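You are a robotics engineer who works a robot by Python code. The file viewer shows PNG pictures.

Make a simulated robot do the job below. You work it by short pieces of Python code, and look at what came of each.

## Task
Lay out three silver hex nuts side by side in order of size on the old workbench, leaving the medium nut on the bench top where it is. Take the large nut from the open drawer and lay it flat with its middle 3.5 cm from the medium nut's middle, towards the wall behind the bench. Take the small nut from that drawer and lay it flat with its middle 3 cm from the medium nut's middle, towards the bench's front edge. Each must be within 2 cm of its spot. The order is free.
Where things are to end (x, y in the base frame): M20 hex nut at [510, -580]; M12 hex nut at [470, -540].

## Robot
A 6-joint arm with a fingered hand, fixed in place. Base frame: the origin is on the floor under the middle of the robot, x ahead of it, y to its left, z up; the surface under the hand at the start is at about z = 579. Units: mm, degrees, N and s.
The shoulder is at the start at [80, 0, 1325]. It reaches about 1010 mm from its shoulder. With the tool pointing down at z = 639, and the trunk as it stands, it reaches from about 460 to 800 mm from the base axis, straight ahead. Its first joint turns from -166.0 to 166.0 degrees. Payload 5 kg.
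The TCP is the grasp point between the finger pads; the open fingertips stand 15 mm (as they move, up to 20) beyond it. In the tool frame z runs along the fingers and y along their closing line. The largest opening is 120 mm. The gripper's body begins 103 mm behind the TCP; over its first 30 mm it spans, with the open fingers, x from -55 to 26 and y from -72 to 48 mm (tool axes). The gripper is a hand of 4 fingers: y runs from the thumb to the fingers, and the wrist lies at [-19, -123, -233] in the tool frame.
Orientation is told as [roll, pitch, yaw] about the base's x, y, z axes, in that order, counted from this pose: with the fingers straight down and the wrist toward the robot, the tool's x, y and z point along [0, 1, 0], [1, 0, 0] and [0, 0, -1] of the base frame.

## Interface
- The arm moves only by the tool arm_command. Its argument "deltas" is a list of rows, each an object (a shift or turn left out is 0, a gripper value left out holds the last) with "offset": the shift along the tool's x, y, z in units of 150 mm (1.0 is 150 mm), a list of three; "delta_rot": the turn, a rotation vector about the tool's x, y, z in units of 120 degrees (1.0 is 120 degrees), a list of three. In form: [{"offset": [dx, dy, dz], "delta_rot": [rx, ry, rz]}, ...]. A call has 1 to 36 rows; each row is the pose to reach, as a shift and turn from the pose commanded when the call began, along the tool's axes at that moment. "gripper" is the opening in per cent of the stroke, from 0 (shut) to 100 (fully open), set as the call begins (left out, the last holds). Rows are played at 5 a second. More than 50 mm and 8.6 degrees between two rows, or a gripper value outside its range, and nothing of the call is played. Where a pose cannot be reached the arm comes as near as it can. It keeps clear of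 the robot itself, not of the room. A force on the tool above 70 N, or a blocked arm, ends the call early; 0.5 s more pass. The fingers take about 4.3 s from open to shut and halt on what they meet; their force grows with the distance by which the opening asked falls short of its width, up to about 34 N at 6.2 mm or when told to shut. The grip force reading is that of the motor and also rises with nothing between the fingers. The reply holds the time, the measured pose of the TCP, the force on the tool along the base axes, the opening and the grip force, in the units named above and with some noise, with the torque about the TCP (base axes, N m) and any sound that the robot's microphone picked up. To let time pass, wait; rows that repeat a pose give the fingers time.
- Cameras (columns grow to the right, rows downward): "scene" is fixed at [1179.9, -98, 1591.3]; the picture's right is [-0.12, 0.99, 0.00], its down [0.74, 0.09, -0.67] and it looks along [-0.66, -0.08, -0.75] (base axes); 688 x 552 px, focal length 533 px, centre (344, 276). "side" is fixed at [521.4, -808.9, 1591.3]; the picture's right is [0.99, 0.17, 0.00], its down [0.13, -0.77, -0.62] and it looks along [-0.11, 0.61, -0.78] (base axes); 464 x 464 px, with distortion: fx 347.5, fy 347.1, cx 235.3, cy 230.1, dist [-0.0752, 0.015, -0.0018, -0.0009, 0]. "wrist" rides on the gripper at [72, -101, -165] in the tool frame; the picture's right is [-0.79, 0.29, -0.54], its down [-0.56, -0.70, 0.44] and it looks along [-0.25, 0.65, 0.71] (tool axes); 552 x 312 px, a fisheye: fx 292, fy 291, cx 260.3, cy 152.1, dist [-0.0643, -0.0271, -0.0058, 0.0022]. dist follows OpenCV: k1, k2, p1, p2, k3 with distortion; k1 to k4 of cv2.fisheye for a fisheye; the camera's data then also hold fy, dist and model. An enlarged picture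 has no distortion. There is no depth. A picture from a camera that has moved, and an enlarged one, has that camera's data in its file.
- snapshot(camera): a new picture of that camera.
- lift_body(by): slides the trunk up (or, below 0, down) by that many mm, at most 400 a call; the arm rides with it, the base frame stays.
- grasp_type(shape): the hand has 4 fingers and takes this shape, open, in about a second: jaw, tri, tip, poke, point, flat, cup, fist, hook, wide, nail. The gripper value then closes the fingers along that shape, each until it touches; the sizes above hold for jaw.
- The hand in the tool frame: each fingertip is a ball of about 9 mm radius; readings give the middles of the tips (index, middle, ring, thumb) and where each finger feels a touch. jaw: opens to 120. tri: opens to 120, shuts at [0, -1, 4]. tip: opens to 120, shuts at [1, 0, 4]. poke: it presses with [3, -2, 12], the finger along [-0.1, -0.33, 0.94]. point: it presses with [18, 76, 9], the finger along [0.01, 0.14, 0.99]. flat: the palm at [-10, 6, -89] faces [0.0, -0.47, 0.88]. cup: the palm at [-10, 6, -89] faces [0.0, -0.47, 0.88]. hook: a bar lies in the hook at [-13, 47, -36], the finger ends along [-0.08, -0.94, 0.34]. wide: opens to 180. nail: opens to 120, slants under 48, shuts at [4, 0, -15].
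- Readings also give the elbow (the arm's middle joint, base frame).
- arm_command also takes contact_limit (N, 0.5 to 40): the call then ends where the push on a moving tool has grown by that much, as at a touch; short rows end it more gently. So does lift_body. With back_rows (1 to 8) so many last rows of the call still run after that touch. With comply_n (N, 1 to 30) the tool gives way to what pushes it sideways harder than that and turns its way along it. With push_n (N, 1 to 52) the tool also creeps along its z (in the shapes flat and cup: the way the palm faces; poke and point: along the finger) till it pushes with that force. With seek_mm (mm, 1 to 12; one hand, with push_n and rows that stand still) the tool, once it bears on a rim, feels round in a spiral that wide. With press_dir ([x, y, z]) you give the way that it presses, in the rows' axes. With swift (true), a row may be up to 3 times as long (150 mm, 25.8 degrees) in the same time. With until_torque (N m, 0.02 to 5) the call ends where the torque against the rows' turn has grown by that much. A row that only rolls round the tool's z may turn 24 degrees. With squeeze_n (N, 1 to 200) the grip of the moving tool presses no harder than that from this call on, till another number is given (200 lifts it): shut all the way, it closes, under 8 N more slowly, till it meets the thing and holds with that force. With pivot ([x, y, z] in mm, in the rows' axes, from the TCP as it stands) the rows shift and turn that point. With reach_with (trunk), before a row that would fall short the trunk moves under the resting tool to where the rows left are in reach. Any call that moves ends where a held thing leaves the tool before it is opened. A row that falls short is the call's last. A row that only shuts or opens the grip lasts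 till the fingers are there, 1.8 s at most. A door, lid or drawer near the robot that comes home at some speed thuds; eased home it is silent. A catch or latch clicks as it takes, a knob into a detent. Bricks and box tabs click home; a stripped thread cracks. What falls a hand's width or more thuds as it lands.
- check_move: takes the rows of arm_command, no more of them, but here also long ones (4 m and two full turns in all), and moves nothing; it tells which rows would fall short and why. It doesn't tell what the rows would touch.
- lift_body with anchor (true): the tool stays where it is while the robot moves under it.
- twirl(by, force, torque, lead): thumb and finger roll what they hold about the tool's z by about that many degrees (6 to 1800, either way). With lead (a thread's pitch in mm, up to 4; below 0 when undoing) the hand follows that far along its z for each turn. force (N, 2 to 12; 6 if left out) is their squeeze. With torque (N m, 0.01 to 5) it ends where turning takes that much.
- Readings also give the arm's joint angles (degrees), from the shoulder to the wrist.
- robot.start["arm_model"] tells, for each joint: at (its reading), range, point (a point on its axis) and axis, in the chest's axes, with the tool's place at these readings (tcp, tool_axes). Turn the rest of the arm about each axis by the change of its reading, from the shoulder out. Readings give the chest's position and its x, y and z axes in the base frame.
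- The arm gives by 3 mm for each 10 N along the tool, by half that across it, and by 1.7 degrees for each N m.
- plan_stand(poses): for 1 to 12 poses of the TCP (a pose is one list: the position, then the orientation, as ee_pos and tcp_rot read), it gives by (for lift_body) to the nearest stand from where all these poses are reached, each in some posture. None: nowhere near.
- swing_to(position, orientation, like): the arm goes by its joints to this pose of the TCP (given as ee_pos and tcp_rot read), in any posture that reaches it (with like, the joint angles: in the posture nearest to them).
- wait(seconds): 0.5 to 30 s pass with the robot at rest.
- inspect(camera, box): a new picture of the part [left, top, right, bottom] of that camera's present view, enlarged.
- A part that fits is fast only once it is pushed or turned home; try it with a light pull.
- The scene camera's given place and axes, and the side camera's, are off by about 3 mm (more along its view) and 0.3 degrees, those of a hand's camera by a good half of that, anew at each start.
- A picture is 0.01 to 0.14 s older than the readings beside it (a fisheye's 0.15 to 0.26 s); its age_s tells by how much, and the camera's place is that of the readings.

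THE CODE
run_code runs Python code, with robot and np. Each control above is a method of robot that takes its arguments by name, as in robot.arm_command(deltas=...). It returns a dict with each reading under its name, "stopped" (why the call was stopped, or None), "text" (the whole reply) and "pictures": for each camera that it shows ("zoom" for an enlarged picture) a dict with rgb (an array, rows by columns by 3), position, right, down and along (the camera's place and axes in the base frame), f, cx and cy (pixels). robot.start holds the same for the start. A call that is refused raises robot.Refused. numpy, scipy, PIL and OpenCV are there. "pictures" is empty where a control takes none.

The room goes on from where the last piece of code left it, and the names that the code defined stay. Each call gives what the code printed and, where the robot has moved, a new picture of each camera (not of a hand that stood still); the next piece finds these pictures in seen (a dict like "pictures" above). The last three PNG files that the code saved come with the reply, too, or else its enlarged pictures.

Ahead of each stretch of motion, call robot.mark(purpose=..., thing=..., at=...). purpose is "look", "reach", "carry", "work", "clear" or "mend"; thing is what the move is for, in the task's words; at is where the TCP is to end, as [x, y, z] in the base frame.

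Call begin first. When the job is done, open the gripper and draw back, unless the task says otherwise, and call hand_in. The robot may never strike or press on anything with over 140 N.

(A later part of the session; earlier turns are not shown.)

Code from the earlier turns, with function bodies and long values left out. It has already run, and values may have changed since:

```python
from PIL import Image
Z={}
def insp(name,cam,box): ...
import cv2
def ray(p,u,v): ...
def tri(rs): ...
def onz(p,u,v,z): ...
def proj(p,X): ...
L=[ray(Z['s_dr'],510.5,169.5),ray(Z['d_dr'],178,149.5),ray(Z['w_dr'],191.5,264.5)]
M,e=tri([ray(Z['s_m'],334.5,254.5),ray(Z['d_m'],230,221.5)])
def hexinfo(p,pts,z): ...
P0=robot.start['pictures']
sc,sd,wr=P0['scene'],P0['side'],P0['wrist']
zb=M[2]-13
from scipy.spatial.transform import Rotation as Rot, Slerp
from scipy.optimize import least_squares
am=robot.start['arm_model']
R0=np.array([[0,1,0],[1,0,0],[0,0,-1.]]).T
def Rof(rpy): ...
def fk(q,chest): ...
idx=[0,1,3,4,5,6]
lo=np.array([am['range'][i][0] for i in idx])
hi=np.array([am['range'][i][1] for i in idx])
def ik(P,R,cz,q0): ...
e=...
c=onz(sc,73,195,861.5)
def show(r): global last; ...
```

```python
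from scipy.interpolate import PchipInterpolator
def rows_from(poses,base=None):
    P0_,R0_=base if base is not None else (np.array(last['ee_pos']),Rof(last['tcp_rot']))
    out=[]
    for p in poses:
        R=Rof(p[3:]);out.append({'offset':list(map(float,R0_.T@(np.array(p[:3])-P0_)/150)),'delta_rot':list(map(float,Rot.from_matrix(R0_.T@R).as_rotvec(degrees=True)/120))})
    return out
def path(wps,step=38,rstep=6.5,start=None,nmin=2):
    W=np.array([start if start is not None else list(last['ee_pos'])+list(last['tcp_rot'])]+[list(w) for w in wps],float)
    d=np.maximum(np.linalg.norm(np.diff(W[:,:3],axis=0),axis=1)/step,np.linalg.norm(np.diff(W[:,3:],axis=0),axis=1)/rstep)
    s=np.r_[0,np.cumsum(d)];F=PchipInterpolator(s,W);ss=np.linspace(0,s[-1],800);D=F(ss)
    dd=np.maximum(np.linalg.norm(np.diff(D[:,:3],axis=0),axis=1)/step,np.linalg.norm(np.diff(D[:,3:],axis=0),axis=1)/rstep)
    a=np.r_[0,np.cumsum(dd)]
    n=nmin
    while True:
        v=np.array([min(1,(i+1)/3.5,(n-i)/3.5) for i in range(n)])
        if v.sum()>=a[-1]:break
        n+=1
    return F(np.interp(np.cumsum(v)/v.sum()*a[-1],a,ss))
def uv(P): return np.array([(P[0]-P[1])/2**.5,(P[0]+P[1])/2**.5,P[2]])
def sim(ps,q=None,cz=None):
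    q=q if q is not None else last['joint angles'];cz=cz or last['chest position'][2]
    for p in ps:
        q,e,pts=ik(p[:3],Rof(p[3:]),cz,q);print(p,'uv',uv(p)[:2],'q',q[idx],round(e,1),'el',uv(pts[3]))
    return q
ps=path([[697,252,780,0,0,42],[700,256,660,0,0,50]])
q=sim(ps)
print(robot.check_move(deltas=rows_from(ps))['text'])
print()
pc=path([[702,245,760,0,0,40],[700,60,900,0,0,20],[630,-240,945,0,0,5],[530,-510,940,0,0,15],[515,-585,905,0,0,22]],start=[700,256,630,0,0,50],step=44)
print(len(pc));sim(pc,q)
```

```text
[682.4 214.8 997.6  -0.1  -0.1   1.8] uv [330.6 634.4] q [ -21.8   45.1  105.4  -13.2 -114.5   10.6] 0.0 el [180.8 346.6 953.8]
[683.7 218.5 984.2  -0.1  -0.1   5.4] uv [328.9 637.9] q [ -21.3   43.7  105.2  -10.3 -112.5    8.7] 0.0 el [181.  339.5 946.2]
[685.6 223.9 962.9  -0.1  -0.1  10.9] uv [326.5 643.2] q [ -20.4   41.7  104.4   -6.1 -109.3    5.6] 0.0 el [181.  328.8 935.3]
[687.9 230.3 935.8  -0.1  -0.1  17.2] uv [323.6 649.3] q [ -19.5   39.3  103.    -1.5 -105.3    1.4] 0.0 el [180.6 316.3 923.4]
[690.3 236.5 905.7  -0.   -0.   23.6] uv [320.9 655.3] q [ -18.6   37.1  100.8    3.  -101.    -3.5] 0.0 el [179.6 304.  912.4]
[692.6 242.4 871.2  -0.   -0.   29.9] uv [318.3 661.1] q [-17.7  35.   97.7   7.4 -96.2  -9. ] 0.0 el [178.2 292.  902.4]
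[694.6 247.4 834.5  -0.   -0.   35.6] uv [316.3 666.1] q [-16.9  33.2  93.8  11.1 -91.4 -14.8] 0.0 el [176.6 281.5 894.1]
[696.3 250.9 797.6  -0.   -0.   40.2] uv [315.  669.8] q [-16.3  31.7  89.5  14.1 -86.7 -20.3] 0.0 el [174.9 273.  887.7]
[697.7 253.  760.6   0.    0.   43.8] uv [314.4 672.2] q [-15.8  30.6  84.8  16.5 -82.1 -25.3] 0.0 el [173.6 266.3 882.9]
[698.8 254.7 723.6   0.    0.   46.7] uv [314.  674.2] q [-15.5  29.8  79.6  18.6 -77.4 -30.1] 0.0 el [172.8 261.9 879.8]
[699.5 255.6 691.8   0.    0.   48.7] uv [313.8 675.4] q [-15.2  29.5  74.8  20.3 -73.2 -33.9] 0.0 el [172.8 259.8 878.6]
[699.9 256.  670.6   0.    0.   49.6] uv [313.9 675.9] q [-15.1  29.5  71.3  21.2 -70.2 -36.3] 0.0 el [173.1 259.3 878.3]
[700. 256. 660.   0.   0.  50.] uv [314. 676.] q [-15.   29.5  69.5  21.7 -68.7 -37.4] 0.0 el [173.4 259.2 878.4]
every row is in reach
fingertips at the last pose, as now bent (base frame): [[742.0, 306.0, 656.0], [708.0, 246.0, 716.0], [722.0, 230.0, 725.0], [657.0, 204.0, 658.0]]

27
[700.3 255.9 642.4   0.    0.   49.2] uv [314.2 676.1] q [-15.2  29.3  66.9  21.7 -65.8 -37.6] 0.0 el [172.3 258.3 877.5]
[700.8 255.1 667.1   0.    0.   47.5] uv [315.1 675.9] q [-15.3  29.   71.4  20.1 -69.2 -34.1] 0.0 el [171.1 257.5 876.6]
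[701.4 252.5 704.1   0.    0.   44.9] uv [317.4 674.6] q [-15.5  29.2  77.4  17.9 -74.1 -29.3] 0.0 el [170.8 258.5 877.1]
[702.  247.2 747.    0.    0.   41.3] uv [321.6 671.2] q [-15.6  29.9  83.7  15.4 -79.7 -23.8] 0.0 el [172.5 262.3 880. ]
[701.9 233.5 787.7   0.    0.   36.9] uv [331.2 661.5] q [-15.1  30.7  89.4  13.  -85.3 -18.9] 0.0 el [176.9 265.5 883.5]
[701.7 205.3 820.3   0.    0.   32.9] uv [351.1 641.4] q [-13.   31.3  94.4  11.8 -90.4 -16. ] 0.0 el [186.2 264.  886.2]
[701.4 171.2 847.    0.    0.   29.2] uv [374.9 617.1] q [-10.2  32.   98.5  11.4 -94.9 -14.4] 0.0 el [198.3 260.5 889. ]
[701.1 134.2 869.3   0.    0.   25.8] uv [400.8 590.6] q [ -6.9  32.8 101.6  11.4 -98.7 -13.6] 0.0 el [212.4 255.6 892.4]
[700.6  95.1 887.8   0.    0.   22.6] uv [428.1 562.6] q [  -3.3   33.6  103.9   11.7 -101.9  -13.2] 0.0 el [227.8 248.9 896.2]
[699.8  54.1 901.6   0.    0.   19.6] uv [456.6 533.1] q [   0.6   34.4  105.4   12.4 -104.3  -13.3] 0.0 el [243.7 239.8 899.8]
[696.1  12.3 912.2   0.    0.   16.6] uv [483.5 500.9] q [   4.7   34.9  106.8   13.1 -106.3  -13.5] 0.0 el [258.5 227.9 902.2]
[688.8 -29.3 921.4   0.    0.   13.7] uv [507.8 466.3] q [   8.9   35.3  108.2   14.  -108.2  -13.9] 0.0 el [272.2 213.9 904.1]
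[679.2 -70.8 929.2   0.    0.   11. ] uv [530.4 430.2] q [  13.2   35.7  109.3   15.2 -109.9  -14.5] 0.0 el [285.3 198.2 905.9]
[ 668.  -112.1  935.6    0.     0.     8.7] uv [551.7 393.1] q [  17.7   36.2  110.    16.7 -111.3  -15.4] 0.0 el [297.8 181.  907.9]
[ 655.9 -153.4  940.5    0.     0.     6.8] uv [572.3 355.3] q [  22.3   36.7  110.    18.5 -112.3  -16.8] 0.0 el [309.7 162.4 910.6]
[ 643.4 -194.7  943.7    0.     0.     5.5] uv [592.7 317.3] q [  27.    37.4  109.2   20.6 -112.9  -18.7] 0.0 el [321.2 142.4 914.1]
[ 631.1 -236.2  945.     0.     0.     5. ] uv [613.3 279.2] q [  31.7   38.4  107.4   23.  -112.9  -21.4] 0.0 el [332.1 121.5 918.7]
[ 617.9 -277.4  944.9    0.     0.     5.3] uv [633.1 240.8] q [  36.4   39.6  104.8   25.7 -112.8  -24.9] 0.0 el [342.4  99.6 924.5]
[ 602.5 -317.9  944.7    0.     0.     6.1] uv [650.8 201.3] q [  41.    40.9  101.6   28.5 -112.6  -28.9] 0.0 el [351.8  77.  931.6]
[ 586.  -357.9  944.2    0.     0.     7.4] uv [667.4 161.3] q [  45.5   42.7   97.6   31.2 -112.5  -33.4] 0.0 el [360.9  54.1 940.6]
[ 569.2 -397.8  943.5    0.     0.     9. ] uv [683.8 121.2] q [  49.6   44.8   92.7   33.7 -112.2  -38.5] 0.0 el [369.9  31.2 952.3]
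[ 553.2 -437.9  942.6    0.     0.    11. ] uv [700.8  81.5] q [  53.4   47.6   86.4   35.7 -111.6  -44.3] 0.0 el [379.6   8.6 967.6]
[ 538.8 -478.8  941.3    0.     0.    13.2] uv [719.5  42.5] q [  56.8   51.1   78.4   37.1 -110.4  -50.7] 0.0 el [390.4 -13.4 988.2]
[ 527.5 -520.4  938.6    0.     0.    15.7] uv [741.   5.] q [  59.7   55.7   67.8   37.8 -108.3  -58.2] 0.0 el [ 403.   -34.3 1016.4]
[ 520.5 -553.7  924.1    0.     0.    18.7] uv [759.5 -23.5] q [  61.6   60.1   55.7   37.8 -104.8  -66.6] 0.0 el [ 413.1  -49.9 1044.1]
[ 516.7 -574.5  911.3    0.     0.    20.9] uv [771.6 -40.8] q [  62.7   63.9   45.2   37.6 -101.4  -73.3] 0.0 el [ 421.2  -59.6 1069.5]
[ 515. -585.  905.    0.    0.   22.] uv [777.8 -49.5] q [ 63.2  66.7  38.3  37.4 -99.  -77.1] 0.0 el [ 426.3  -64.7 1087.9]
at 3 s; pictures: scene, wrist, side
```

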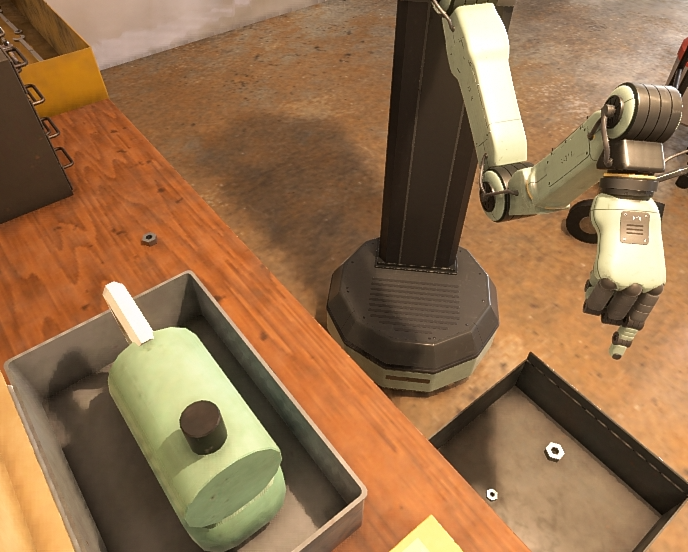

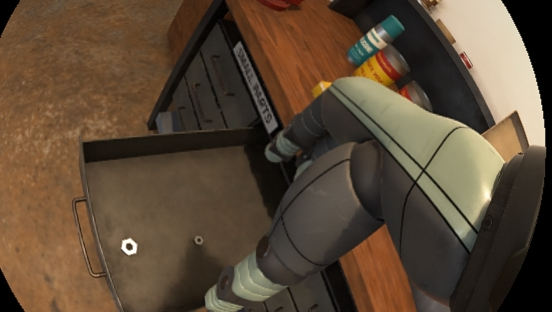

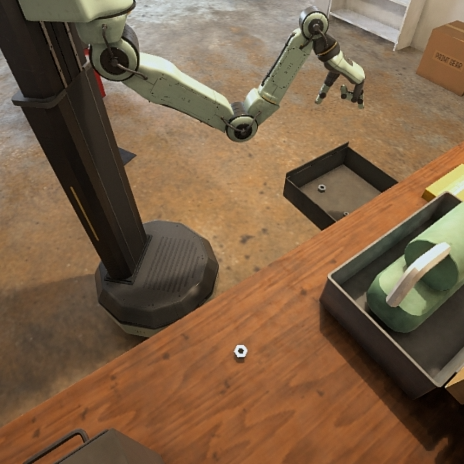

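```python
ps=path([[697,252,780,0,0,42],[700,256,640,0,0,50]])
show(robot.arm_command(deltas=rows_from(ps),gripper=35))
def zoomat(name,cam,X,h):
    p=robot.snapshot(camera=cam)['pictures'][cam];u,v=proj(p,X);H,W=p['rgb'].shape[:2]
    u=min(max(u,h),W-h);v=min(max(v,h),H-h)
    return insp(name,cam,[int(u-h),int(v-h),int(u+h),int(v+h)])
zoomat('w1','wrist',[700,256,605],50);zoomat('s1','scene',[700,256,610],45);zoomat('d1','side',[700,256,610],35)
```

```text
{'stopped': None, 't': 6.1, 'ee_pos': [702.0, 258.0, 639.7], 'tcp_rot': [0.3, 0.1, 50.0], 'wrist_force': [0.0, -0.7, -0.1], 'wrist_torque': [0.0, 0.01, 0.01], 'opening': 42.4, 'grasp_force': 0.0, 'shape': 'nail', 'fingertips': [[2.9, 30.6, -14.4], [-12.0, -3.8, -55.5], [-33.1, -7.9, -65.9], [2.2, -31.5, -16.7]], 'joint angles': [-15.0, 29.9, 0.0, 65.4, 22.5, -65.4, -38.9], 'elbow': [307.2, 61.4, 878.6], "joints allow a turn about the tool's z of": [110.0, -40.0], 'trunk travel left (down, up)': [-494.0, 346.0], 'chest position': [-0.4, -0.1, 1213.6]}
w1 {'position': array([581.8, 226.4, 806.4]), 'right': array([ 0.8, -0.3,  0.5]), 'down': array([-0. , -0.9, -0.4]), 'along': array([ 0.6,  0.3, -0.7]), 'f': 1396.3, 'cx': 434.7, 'cy': -120.5, 'age_s': 0.157, 'rgb': (552, 552, 3)}
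s1 {'position': array([1179.9,  -98. , 1591.3]), 'right': array([-0.1,  1. ,  0. ]), 'down': array([ 0.7,  0.1, -0.7]), 'along': array([-0.7, -0.1, -0.7]), 'f': 3271.2, 'cx': -962.4, 'cy': -778.9, 'age_s': 0.053, 'rgb': (552, 688, 3)}
d1 {'position': array([ 521.4, -808.9, 1591.3]), 'right': array([1. , 0.2, 0. ]), 'down': array([ 0.1, -0.8, -0.6]), 'along': array([-0.1,  0.6, -0.8]), 'f': 2253.5, 'cx': -336.1, 'cy': 534.1, 'age_s': 0.037, 'rgb': (464, 464, 3)}
at 6 s; pictures: scene, wrist, side, w1.png, s1.png, d1.png
```

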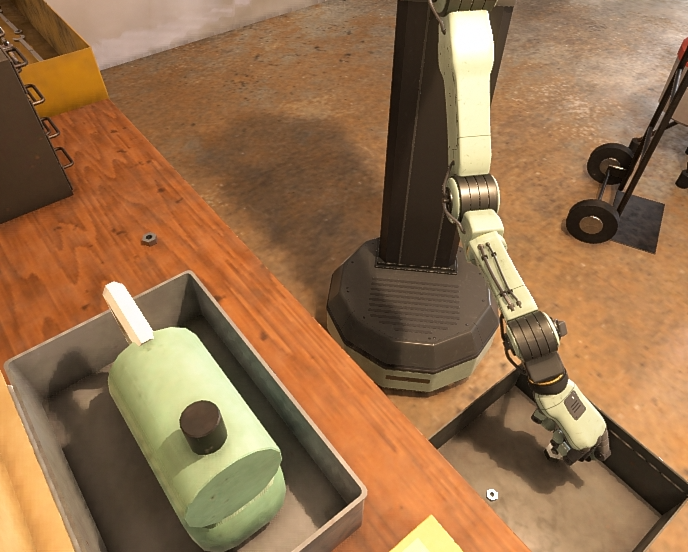

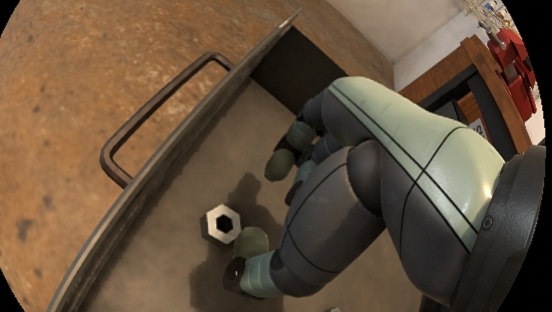

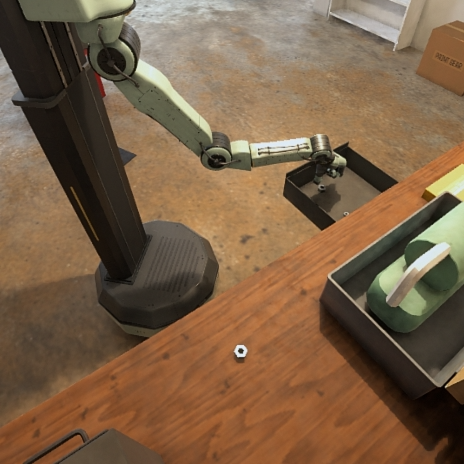

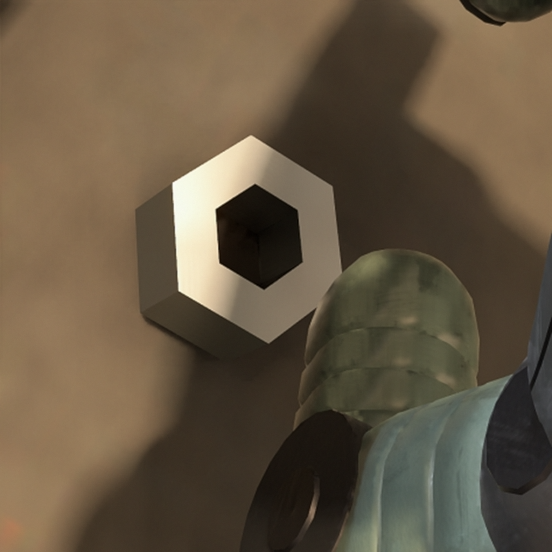

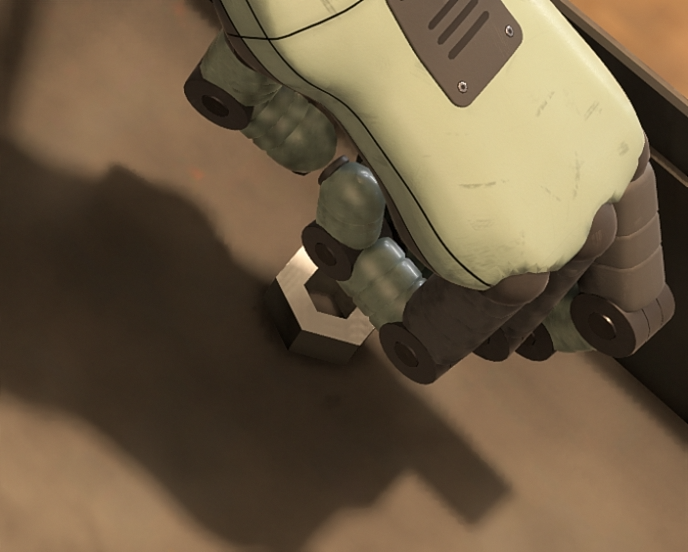

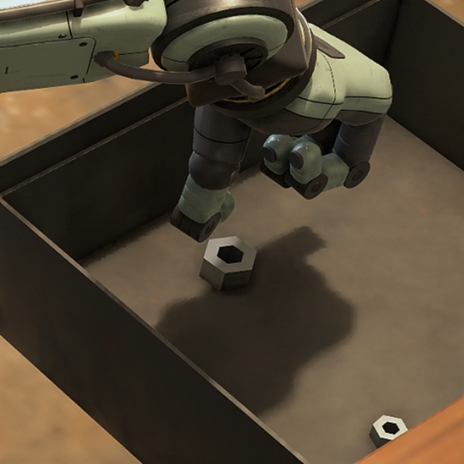

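```python
for z in(594,595,596,597):
    hexinfo(Z['w1'],[(251,135),(332,185),(344,293),(268,344),(179,291),(173,183)],z)
print(tri([ray(Z['w1'],258.5,237),L[0],L[1]]))
print(tri([ray(Z['w1'],141,314),(onz(Z['w1'],179,291,595),np.array([0,0,1.]))]))
R=Rof(last['tcp_rot']);P=np.array(last['ee_pos'])
p=insp('w2','wrist',[190,120,330,300])
im=p['rgb'].copy()
for i in(0,3):
    X=P+R@np.array(last['fingertips'][i]);print(X);u,v=proj(p,X);cv2.circle(im,(int(u),int(v)),3,(255,0,0),-1)
Image.fromarray(im).save('w2.png')
```

```text
c [701.2 261.1 594. ] r [17.8 17.8 18.1 17.6 17.6 17.6] AF 30.8 vertex ang 19.3
c [700.6 261.  595. ] r [17.8 17.8 18.  17.5 17.5 17.5] AF 30.6 vertex ang 19.3
c [700.  260.8 596. ] r [17.7 17.7 17.9 17.4 17.4 17.5] AF 30.5 vertex ang 19.3
c [699.5 260.6 597. ] r [17.6 17.6 17.8 17.4 17.3 17.4] AF 30.3 vertex ang 19.3
(array([699.3, 257.9, 595. ]), [3.1, 2.5, 1.4])
(array([684.1, 255. , 579.1]), [0.1, 0.1])
w2 {'position': array([581.8, 226.4, 806.4]), 'right': array([ 0.8, -0.3,  0.5]), 'down': array([-0. , -0.9, -0.4]), 'along': array([ 0.6,  0.3, -0.7]), 'f': 786.9, 'cx': 276.8, 'cy': 89.3, 'age_s': 0.157, 'rgb': (552, 552, 3)}
[719.5 283.3 654.1]
[680.2 235.2 656.5]
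at 6 s; pictures: w2.png
```

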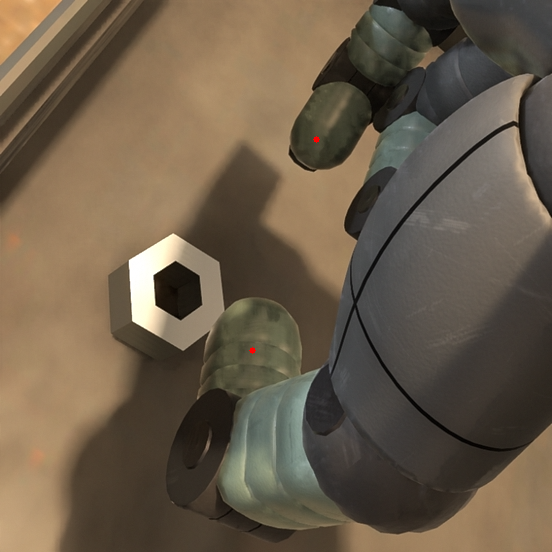

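```python
ps=[[702,258.2,z,0,0,49.6] for z in(630,615,601,591,585,583)]
show(robot.arm_command(deltas=rows_from(ps)))
still={'offset':[0,0,0],'delta_rot':[0,0,0]}
if abs(last['wrist_force'][2])<3:
    show(robot.arm_command(deltas=[still]*4,push_n=3))
insp('w2','wrist',[190,120,330,300]);zoomat('d1','side',[700,256,610],35)
```

```text
{'stopped': None, 't': 7.5, 'ee_pos': [701.8, 257.9, 582.5], 'tcp_rot': [-0.1, -0.3, 49.5], 'wrist_force': [0.3, -0.2, 0.1], 'wrist_torque': [0.02, 0.02, 0.02], 'opening': 42.4, 'grasp_force': 0.1, 'shape': 'nail', 'fingertips': [[2.9, 30.6, -14.4], [-12.0, -3.8, -55.5], [-33.1, -7.9, -65.9], [2.2, -31.5, -16.7]], 'joint angles': [-15.2, 30.6, 0.0, 54.3, 24.5, -55.2, -43.2], 'elbow': [312.8, 61.3, 884.9], "joints allow a turn about the tool's z of": [100.0, -30.0], 'trunk travel left (down, up)': [-494.0, 346.0], 'chest position': [-0.3, -0.1, 1213.6]}
{'stopped': None, 't': 8.7, 'ee_pos': [701.1, 257.7, 577.3], 'tcp_rot': [-0.1, -0.3, 49.5], 'wrist_force': [-0.6, -0.5, -0.5], 'mean force': [0.11, -0.23, 0.16], 'wrist_torque': [-0.04, 0.0, 0.0], 'opening': 42.4, 'grasp_force': 0.0, 'shape': 'nail', 'fingertips': [[2.9, 30.6, -14.4], [-12.0, -3.8, -55.5], [-33.1, -7.9, -65.9], [2.2, -31.5, -16.7]], 'joint angles': [-15.2, 30.9, 0.0, 53.0, 24.8, -54.2, -43.7], 'elbow': [312.6, 63.2, 883.9], "joints allow a turn about the tool's z of": [100.0, -30.0], 'trunk travel left (down, up)': [-494.0, 346.0], 'chest position': [-0.3, -0.1, 1213.6]}
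w2 {'position': array([581.2, 227.9, 743.8]), 'right': array([ 0.8, -0.3,  0.5]), 'down': array([-0. , -0.9, -0.4]), 'along': array([ 0.6,  0.3, -0.7]), 'f': 786.9, 'cx': 276.8, 'cy': 89.3, 'age_s': 0.161, 'rgb': (552, 552, 3)}
d1 {'position': array([ 521.4, -808.9, 1591.3]), 'right': array([1. , 0.2, 0. ]), 'down': array([ 0.1, -0.8, -0.6]), 'along': array([-0.1,  0.6, -0.8]), 'f': 2253.5, 'cx': -336.1, 'cy': 534.1, 'age_s': 0.04, 'rgb': (464, 464, 3)}
at 9 s; pictures: scene, wrist, side, w2.png, d1.png
```

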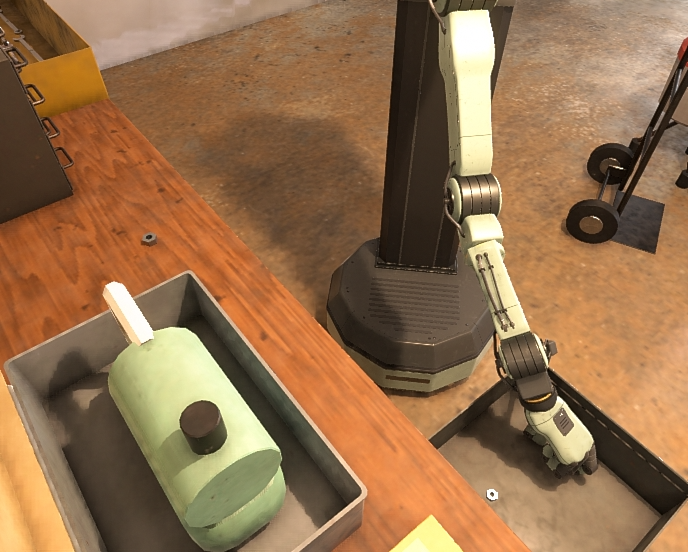

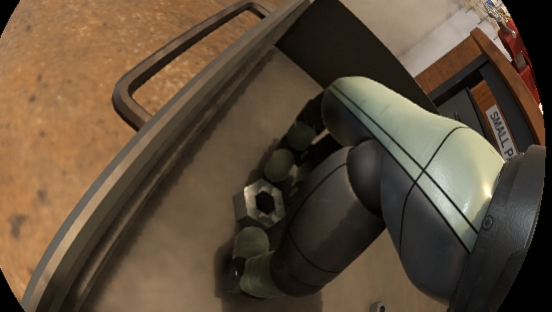

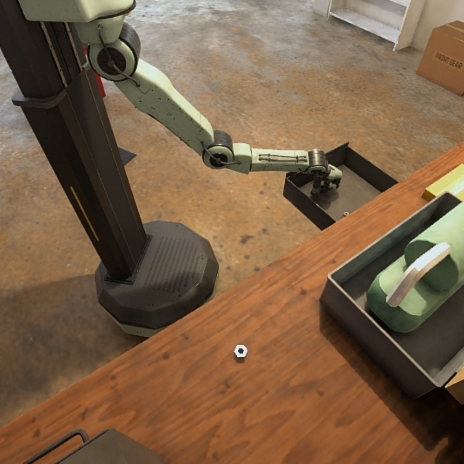

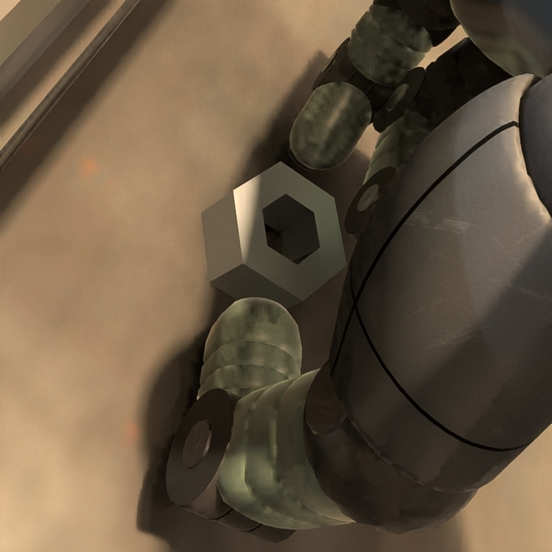

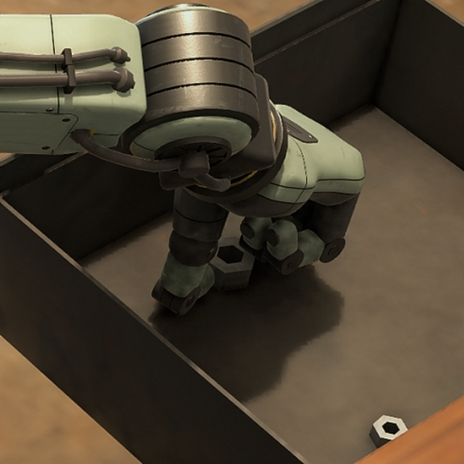

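```python
show(robot.arm_command(deltas=[still]*5,push_n=3))
if last['mean force'][2]>1.0 or last['wrist_force'][2]>1.8:
    show(robot.arm_command(deltas=[still]*6,push_n=3,gripper=0,squeeze_n=5))
insp('w2','wrist',[190,120,330,300]);zoomat('d1','side',[700,256,610],35)
```

```text
{'stopped': None, 't': 10.0, 'ee_pos': [703.0, 257.3, 573.5], 'tcp_rot': [-0.2, -0.4, 49.5], 'wrist_force': [0.3, 0.5, 2.6], 'mean force': [0.17, -0.05, 0.32], 'wrist_torque': [0.04, -0.01, 0.0], 'opening': 42.6, 'grasp_force': 0.0, 'shape': 'nail', 'fingertips': [[2.9, 29.9, -15.5], [-12.0, -3.8, -55.5], [-33.1, -7.9, -65.9], [2.2, -31.5, -16.7]], 'touch': [[6.8, 25.7, -6.0], None, None, None], 'joint angles': [-15.2, 31.2, 0.0, 51.5, 25.3, -53.1, -44.3], 'elbow': [315.7, 68.7, 886.4], "joints allow a turn about the tool's z of": [100.0, -20.0], 'trunk travel left (down, up)': [-494.0, 346.0], 'chest position': [-0.7, -0.3, 1213.7]}
{'stopped': None, 't': 12.2, 'ee_pos': [702.6, 257.0, 573.0], 'tcp_rot': [-0.1, -0.4, 49.5], 'wrist_force': [0.4, 0.5, 2.8], 'mean force': [-0.02, -0.05, 2.81], 'wrist_torque': [0.03, 0.0, -0.01], 'opening': 26.0, 'grasp_force': 5.0, 'shape': 'nail', 'fingertips': [[4.5, 20.3, -15.1], [-11.5, -3.3, -68.2], [-32.7, -7.1, -74.8], [2.5, -23.5, -16.8]], 'touch': [[5.0, 15.2, -12.6], None, None, [2.7, -15.6, -15.8]], 'joint angles': [-15.2, 31.2, 0.0, 51.5, 25.3, -53.1, -44.4], 'elbow': [312.4, 65.0, 884.2], "joints allow a turn about the tool's z of": [100.0, -20.0], 'trunk travel left (down, up)': [-494.0, 346.0], 'chest position': [-0.6, -0.2, 1213.6]}
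w2 {'position': array([581.7, 227.2, 736.5]), 'right': array([ 0.8, -0.3,  0.5]), 'down': array([-0. , -0.9, -0.4]), 'along': array([ 0.6,  0.3, -0.7]), 'f': 786.9, 'cx': 276.8, 'cy': 89.3, 'age_s': 0.178, 'rgb': (552, 552, 3)}
d1 {'position': array([ 521.4, -808.9, 1591.3]), 'right': array([1. , 0.2, 0. ]), 'down': array([ 0.1, -0.8, -0.6]), 'along': array([-0.1,  0.6, -0.8]), 'f': 2253.5, 'cx': -336.1, 'cy': 534.1, 'age_s': 0.023, 'rgb': (464, 464, 3)}
at 12 s; pictures: scene, wrist, side, w2.png, d1.png
```

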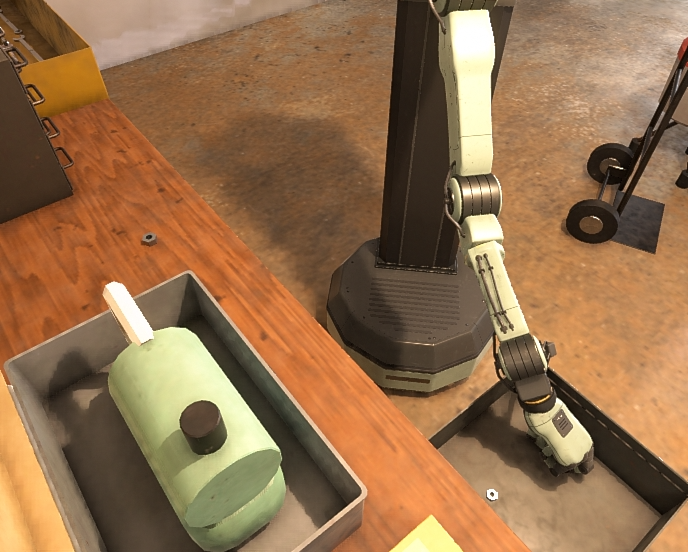

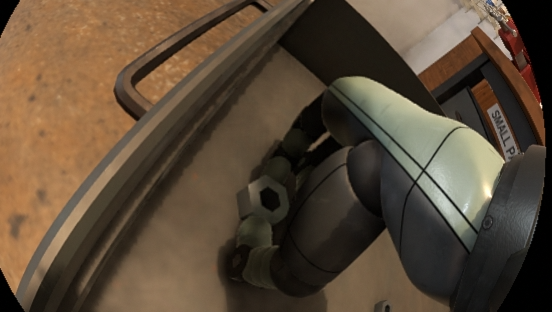

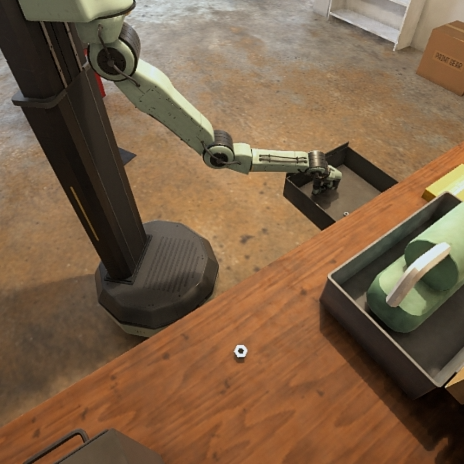

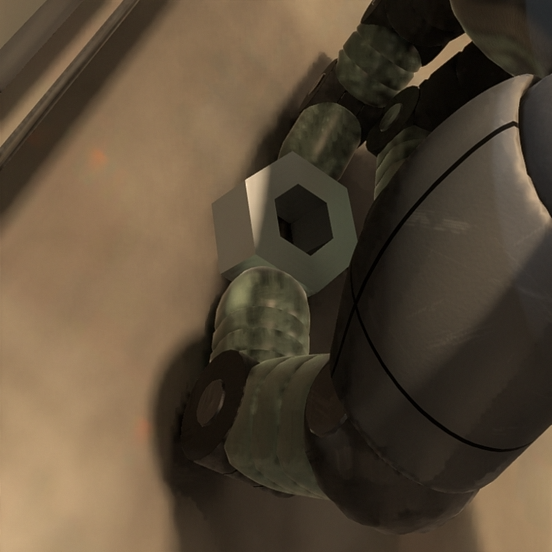

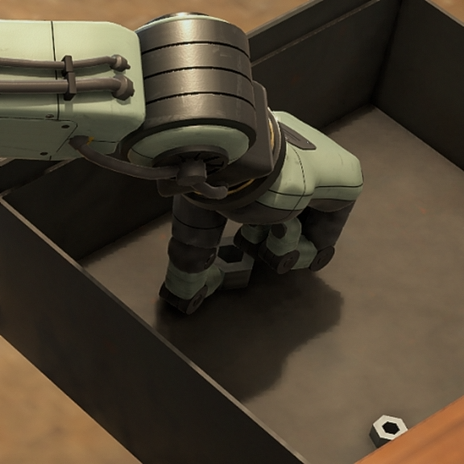

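```python
robot.mark(purpose="carry",thing="large nut (M20)",at=[516,-588,856])
P=last['ee_pos']
ps=[[P[0],P[1],P[2]+8*i]+last['tcp_rot'] for i in range(1,6)]
show(robot.arm_command(deltas=rows_from(ps),squeeze_n=7))
insp('w2','wrist',[190,120,330,300]);zoomat('d1','side',[700,256,630],35)
```

```text
{'stopped': None, 't': 13.6, 'ee_pos': [702.1, 257.4, 611.0], 'tcp_rot': [-0.2, -0.3, 49.5], 'wrist_force': [-0.3, -0.5, -0.3], 'wrist_torque': [-0.01, 0.05, -0.01], 'opening': 24.9, 'grasp_force': 7.3, 'shape': 'nail', 'fingertips': [[4.4, 21.7, -14.6], [-12.0, -1.8, -68.3], [-33.5, -5.0, -77.3], [2.5, -23.5, -16.8]], 'touch': [[3.5, 15.3, -14.8], None, None, [3.0, -15.3, -16.2]], 'joint angles': [-15.2, 29.6, 0.0, 60.8, 23.1, -60.2, -40.6], 'elbow': [306.1, 59.4, 879.4], "joints allow a turn about the tool's z of": [110.0, -40.0], 'trunk travel left (down, up)': [-494.0, 346.0], 'chest position': [-0.4, -0.1, 1213.6]}
w2 {'position': array([580.3, 228.3, 775.8]), 'right': array([ 0.8, -0.3,  0.5]), 'down': array([-0. , -0.9, -0.4]), 'along': array([ 0.6,  0.3, -0.7]), 'f': 786.9, 'cx': 276.8, 'cy': 89.3, 'age_s': 0.171, 'rgb': (552, 552, 3)}
d1 {'position': array([ 521.4, -808.9, 1591.3]), 'right': array([1. , 0.2, 0. ]), 'down': array([ 0.1, -0.8, -0.6]), 'along': array([-0.1,  0.6, -0.8]), 'f': 2253.5, 'cx': -342.9, 'cy': 560.5, 'age_s': 0.05, 'rgb': (464, 464, 3)}
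at 14 s; pictures: scene, wrist, side, w2.png, d1.png
```

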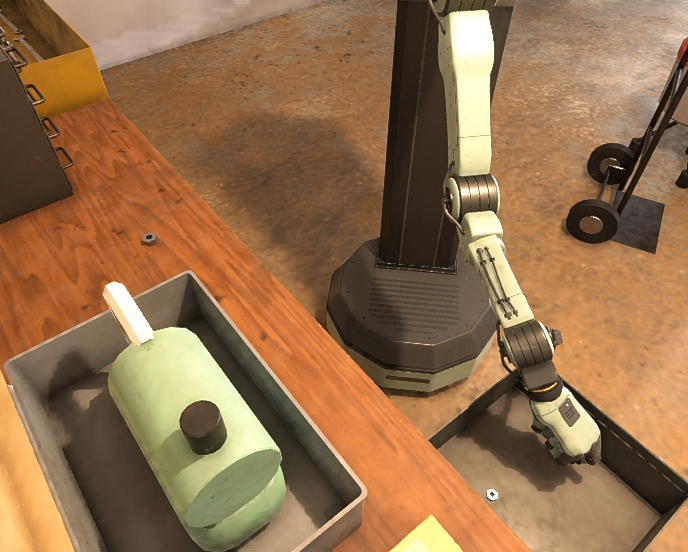

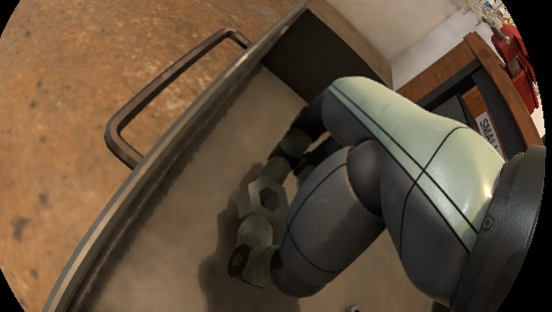

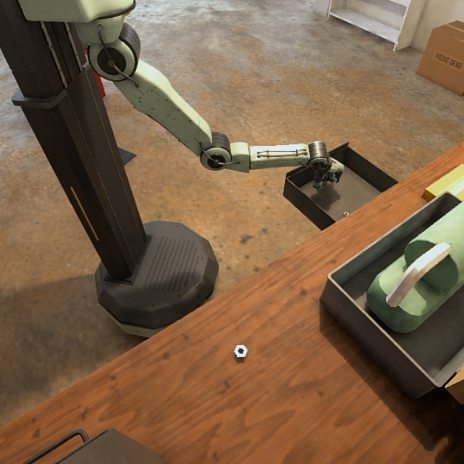

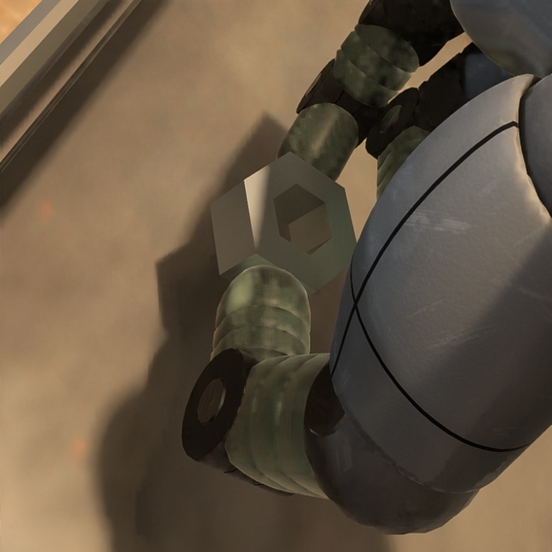

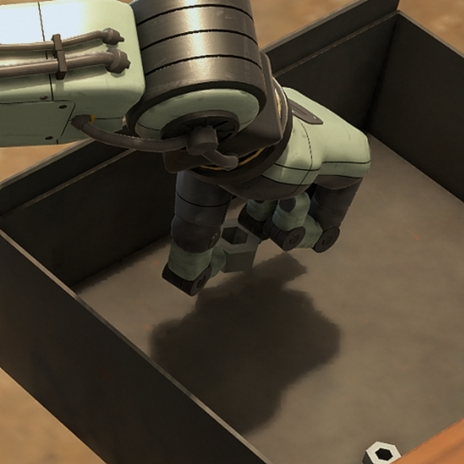

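```python
pc=path([[704,245,760,0,0,40],[700,60,900,0,0,20],[630,-240,942,0,0,5],[530,-510,932,0,0,15],[516,-588,888,0,0,22]],step=38)
print(len(pc));rows=rows_from(pc);t=robot.check_move(deltas=rows)['text'];print(t)
if t.startswith('every row'):
    show(robot.arm_command(deltas=rows))
    insp('w2','wrist',[160,120,330,300]);zoomat('d1','side',[500,-570,880],50);zoomat('s1','scene',[500,-570,880],45)
```

```text
32
every row is in reach
fingertips at the last pose, as now bent (base frame): [[537.0, -576.0, 905.0], [521.0, -599.0, 959.0], [526.0, -620.0, 967.0], [496.0, -593.0, 907.0]]
{'stopped': 'stopped in row 10: the held thing left the tool; the commanded pose is now the measured one', 't': 15.9, 'ee_pos': [702.9, 138.8, 867.7], 'tcp_rot': [0.2, -0.2, 26.9], 'wrist_force': [-0.2, -1.1, 0.4], 'wrist_torque': [0.0, 0.02, 0.01], 'opening': 13.9, 'grasp_force': 0.0, 'shape': 'nail', 'fingertips': [[5.1, 15.1, -15.7], [-11.9, -5.5, -55.7], [-33.1, -8.2, -66.3], [3.4, -18.2, -16.0]], 'joint angles': [-7.3, 32.7, 0.0, 100.9, 11.9, -97.9, -14.0], 'elbow': [333.1, 32.9, 891.0], "joints allow a turn about the tool's z of": [80.0, -70.0], 'trunk travel left (down, up)': [-494.0, 346.0], 'chest position': [-0.2, -0.2, 1215.3], 'heard': 'thud', 'stopped in row 10': 'the held thing left the tool; the commanded pose is now the measured one'}
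w2 {'position': array([ 581.3,  158.9, 1031.6]), 'right': array([ 0.6, -0.6,  0.5]), 'down': array([-0.4, -0.8, -0.4]), 'along': array([ 0.7,  0.1, -0.7]), 'f': 761.9, 'cx': 327.0, 'cy': 88.7, 'age_s': 0.175, 'rgb': (552, 552, 3)}
d1 {'position': array([ 521.4, -808.9, 1591.3]), 'right': array([1. , 0.2, 0. ]), 'down': array([ 0.1, -0.8, -0.6]), 'along': array([-0.1,  0.6, -0.8]), 'f': 1549.6, 'cx': 191.5, 'cy': -331.7, 'age_s': 0.02, 'rgb': (464, 464, 3)}
s1 {'position': array([1179.9,  -98. , 1591.3]), 'right': array([-0.1,  1. ,  0. ]), 'down': array([ 0.7,  0.1, -0.7]), 'along': array([-0.7, -0.1, -0.7]), 'f': 3271.2, 'cx': 1589.1, 'cy': 509.1, 'age_s': 0.037, 'rgb': (552, 688, 3)}
at 16 s; pictures: scene, wrist, side, w2.png, d1.png, s1.png
```

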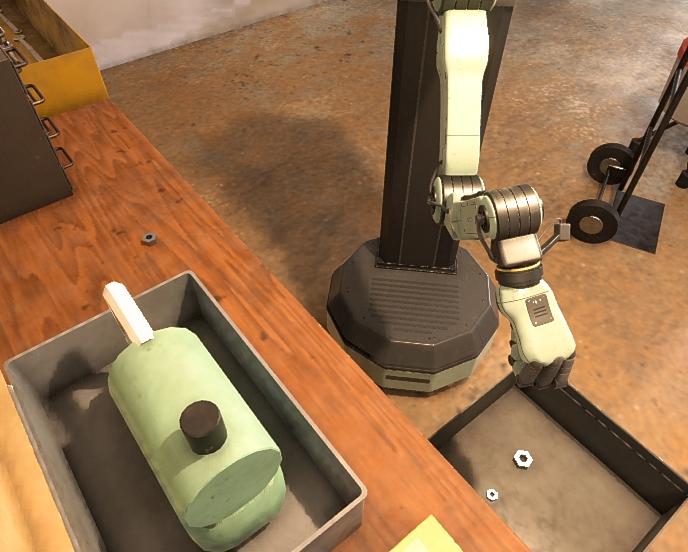

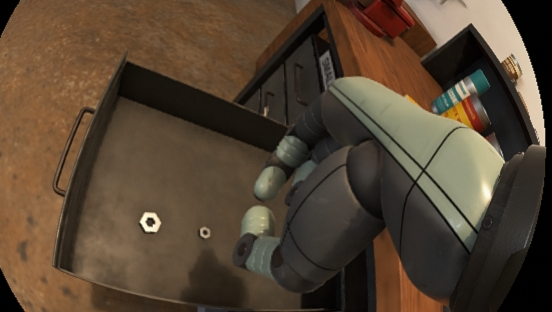

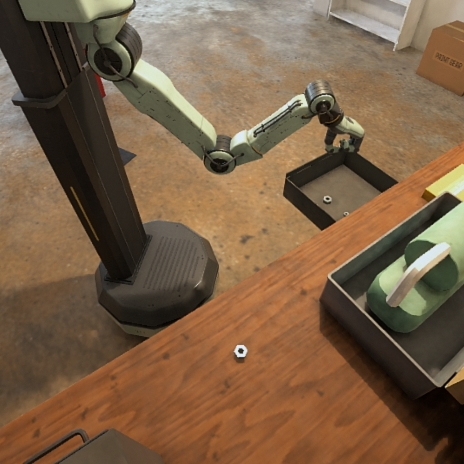

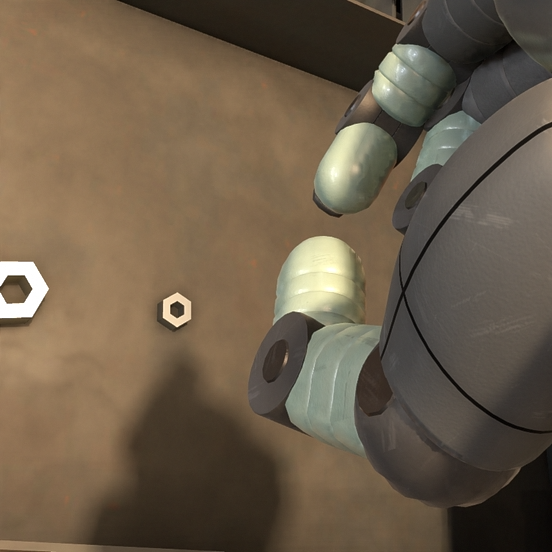

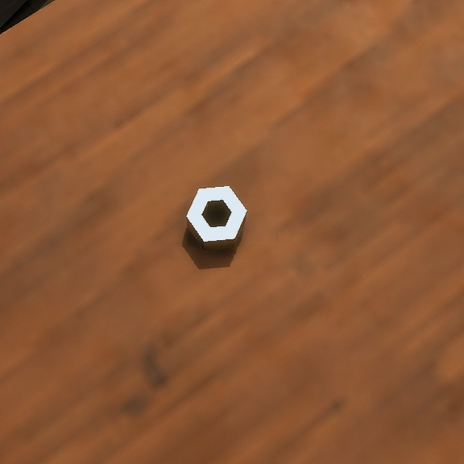

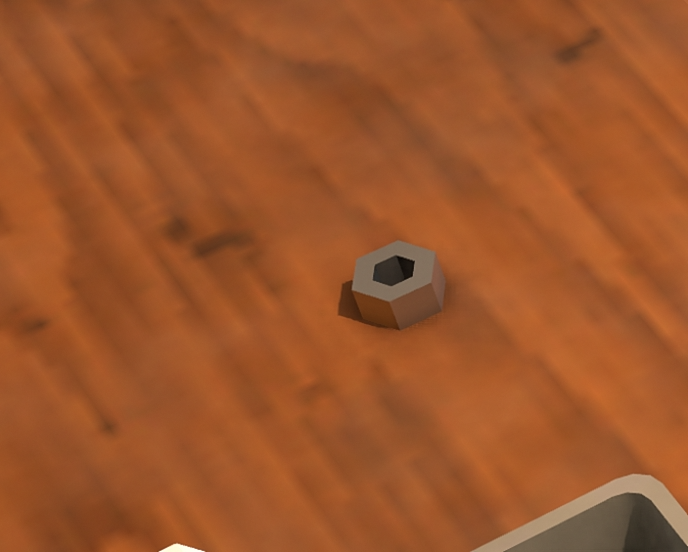

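```python
insp('w3','wrist',[128,185,222,265]);insp('s3','scene',[475,440,545,510]);insp('d3','side',[310,180,360,230])
```

```text
w3 {'position': array([ 579. ,  158.7, 1032.9]), 'right': array([ 0.6, -0.6,  0.5]), 'down': array([-0.4, -0.8, -0.4]), 'along': array([ 0.7,  0.1, -0.7]), 'f': 1371.9, 'cx': 734.0, 'cy': -117.0, 'age_s': 0.175, 'rgb': (552, 552, 3)}
s3 {'position': array([1179.9,  -98. , 1591.3]), 'right': array([-0.1,  1. ,  0. ]), 'down': array([ 0.7,  0.1, -0.7]), 'along': array([-0.7, -0.1, -0.7]), 'f': 4205.8, 'cx': -965.0, 'cy': -1293.3, 'age_s': 0.037, 'rgb': (552, 688, 3)}
d3 {'position': array([ 521.4, -808.9, 1591.3]), 'right': array([1. , 0.2, 0. ]), 'down': array([ 0.1, -0.8, -0.6]), 'along': array([-0.1,  0.6, -0.8]), 'f': 3155.0, 'cx': -681.4, 'cy': 461.9, 'age_s': 0.02, 'rgb': (464, 464, 3)}
at 16 s; pictures: w3.png, s3.png, d3.png
```

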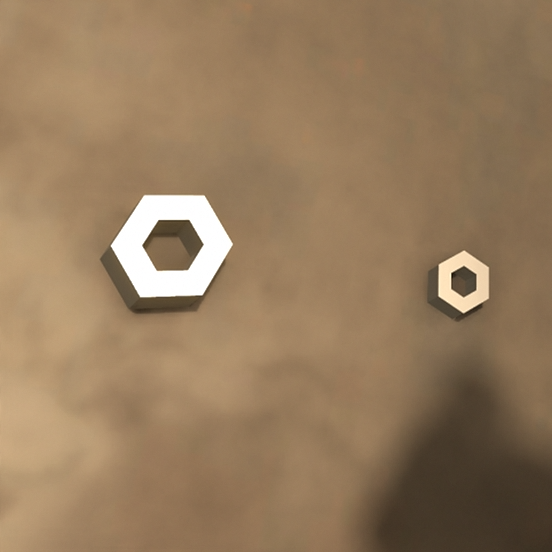

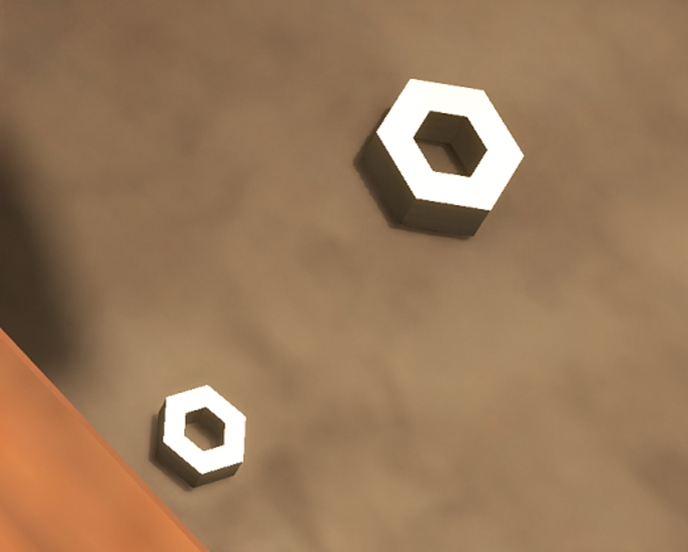

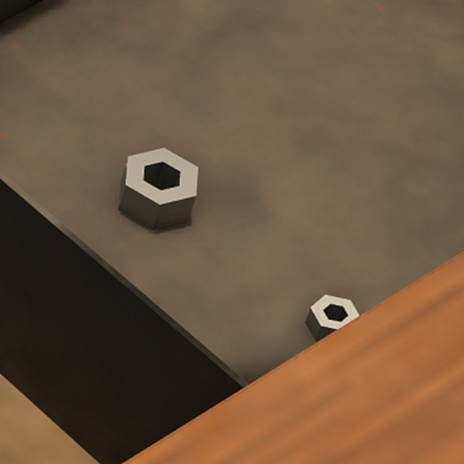

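```python
hexinfo(Z['w3'],[(144,196),(205,196),(233,244),(202,294),(140,296),(111,246)],595)
hexinfo(Z['s3'],[(411,79),(484,90),(523,156),(490,209),(416,198),(377,132)],595)
hexinfo(Z['w3'],[(464,250),(489,266),(489,298),(464,313),(438,297),(439,266)],589)
hexinfo(Z['s3'],[(208,385),(246,417),(243,461),(202,474),(163,442),(166,398)],589)
hexinfo(Z['s_dr'],[(487,124),(538,137),(562,183),(534,216),(483,203),(459,156)],595)
print(robot.snapshot(camera='wrist')['text'])
```

```text
c [725.1 197.3 595. ] r [17.4 17.6 17.7 17.3 17.4 17.6] AF 30.3 vertex ang 26.8
c [720.5 193.3 595. ] r [17.4 17.7 17.3 17.3 17.6 17.4] AF 30.2 vertex ang 27.0
c [799.1 134.5 589. ] r [10.7 10.9 10.5 10.5 10.8 10.3] AF 18.4 vertex ang -6.3
c [794.6 131.  589. ] r [10.6 10.6 10.5 10.5 10.7 10.6] AF 18.3 vertex ang -7.1
c [697.9 255.9 595. ] r [17.2 17.6 17.5 17.1 17.6 17.5] AF 30.2 vertex ang 20.1
taken
at 16 s; pictures: none, as the robot has not moved
```

```python
a=dict(Z['s3'],f=3271.2,cx=-962.4,cy=-778.9);b=dict(Z['d3'],f=2253.5,cx=-336.1,cy=534.1)
for pa,pb in[((406,352),(357,175)),((325,252),(316,188)),((212,105),(209,229))]:
    X,e=tri([ray(a,*pa),ray(b,*pb)]);print('joint in tool',Rof([.3,.1,50]).T@(X+[1,4.5,-1.5]-np.array([702,258,639.7])),e)
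def tcp_for(nut,yaw,off=(3.3,-0.3)):
    return np.array(nut[:2])-(Rof([0,0,yaw])@np.array([off[0],off[1],0]))[:2]
T=tcp_for([722.6,197.2],-3);print(T)
robot.mark(purpose="mend",thing="large nut (M20), fallen back into the drawer",at=[float(T[0]),float(T[1]),573])
ps=path([[718,185,730,0,0,2],[T[0],T[1],615,0,0,-3]])
rows=rows_from(ps)
show(robot.arm_command(deltas=rows,gripper=35))
insp('w2','wrist',[190,120,330,300]);zoomat('d1','side',[722,197,620],35);zoomat('s1','scene',[722,197,620],55)
```

```text
joint in tool [-49.6  27.  -42.4] [0.6, 0.6]
joint in tool [-43.5  -4.9 -47. ] [0.8, 0.8]
joint in tool [-12.2 -55.7 -22. ] [0.5, 0.5]
[722.7 193.9]
{'stopped': None, 't': 18.8, 'ee_pos': [723.9, 194.6, 615.2], 'tcp_rot': [0.1, -0.2, -2.9], 'wrist_force': [0.2, 0.3, 0.5], 'wrist_torque': [0.01, 0.0, 0.03], 'opening': 41.5, 'grasp_force': 0.2, 'shape': 'nail', 'fingertips': [[2.8, 30.4, -14.9], [-12.4, -4.1, -55.7], [-33.1, -8.2, -66.3], [2.6, -30.9, -16.4]], 'joint angles': [-19.3, 25.1, 0.0, 68.8, -15.4, -59.8, 26.0], 'elbow': [275.1, 70.0, 864.6], "joints allow a turn about the tool's z of": [60.0, -80.0], 'trunk travel left (down, up)': [-494.0, 346.0], 'chest position': [0.0, -0.0, 1214.2]}
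w2 {'position': array([626.3, 273.2, 779.3]), 'right': array([ 0.2, -0.8,  0.5]), 'down': array([-0.7, -0.5, -0.4]), 'along': array([ 0.6, -0.3, -0.7]), 'f': 786.9, 'cx': 276.8, 'cy': 89.3, 'age_s': 0.162, 'rgb': (552, 552, 3)}
d1 {'position': array([ 521.4, -808.9, 1591.3]), 'right': array([1. , 0.2, 0. ]), 'down': array([ 0.1, -0.8, -0.6]), 'along': array([-0.1,  0.6, -0.8]), 'f': 2250.8, 'cx': -374.7, 'cy': 474.9, 'age_s': 0.042, 'rgb': (464, 464, 3)}
s1 {'position': array([1179.9,  -98. , 1591.3]), 'right': array([-0.1,  1. ,  0. ]), 'down': array([ 0.7,  0.1, -0.7]), 'along': array([-0.7, -0.1, -0.7]), 'f': 2676.4, 'cx': -579.3, 'cy': -612.2, 'age_s': 0.024, 'rgb': (552, 688, 3)}
at 19 s; pictures: scene, wrist, side, w2.png, d1.png, s1.png
```

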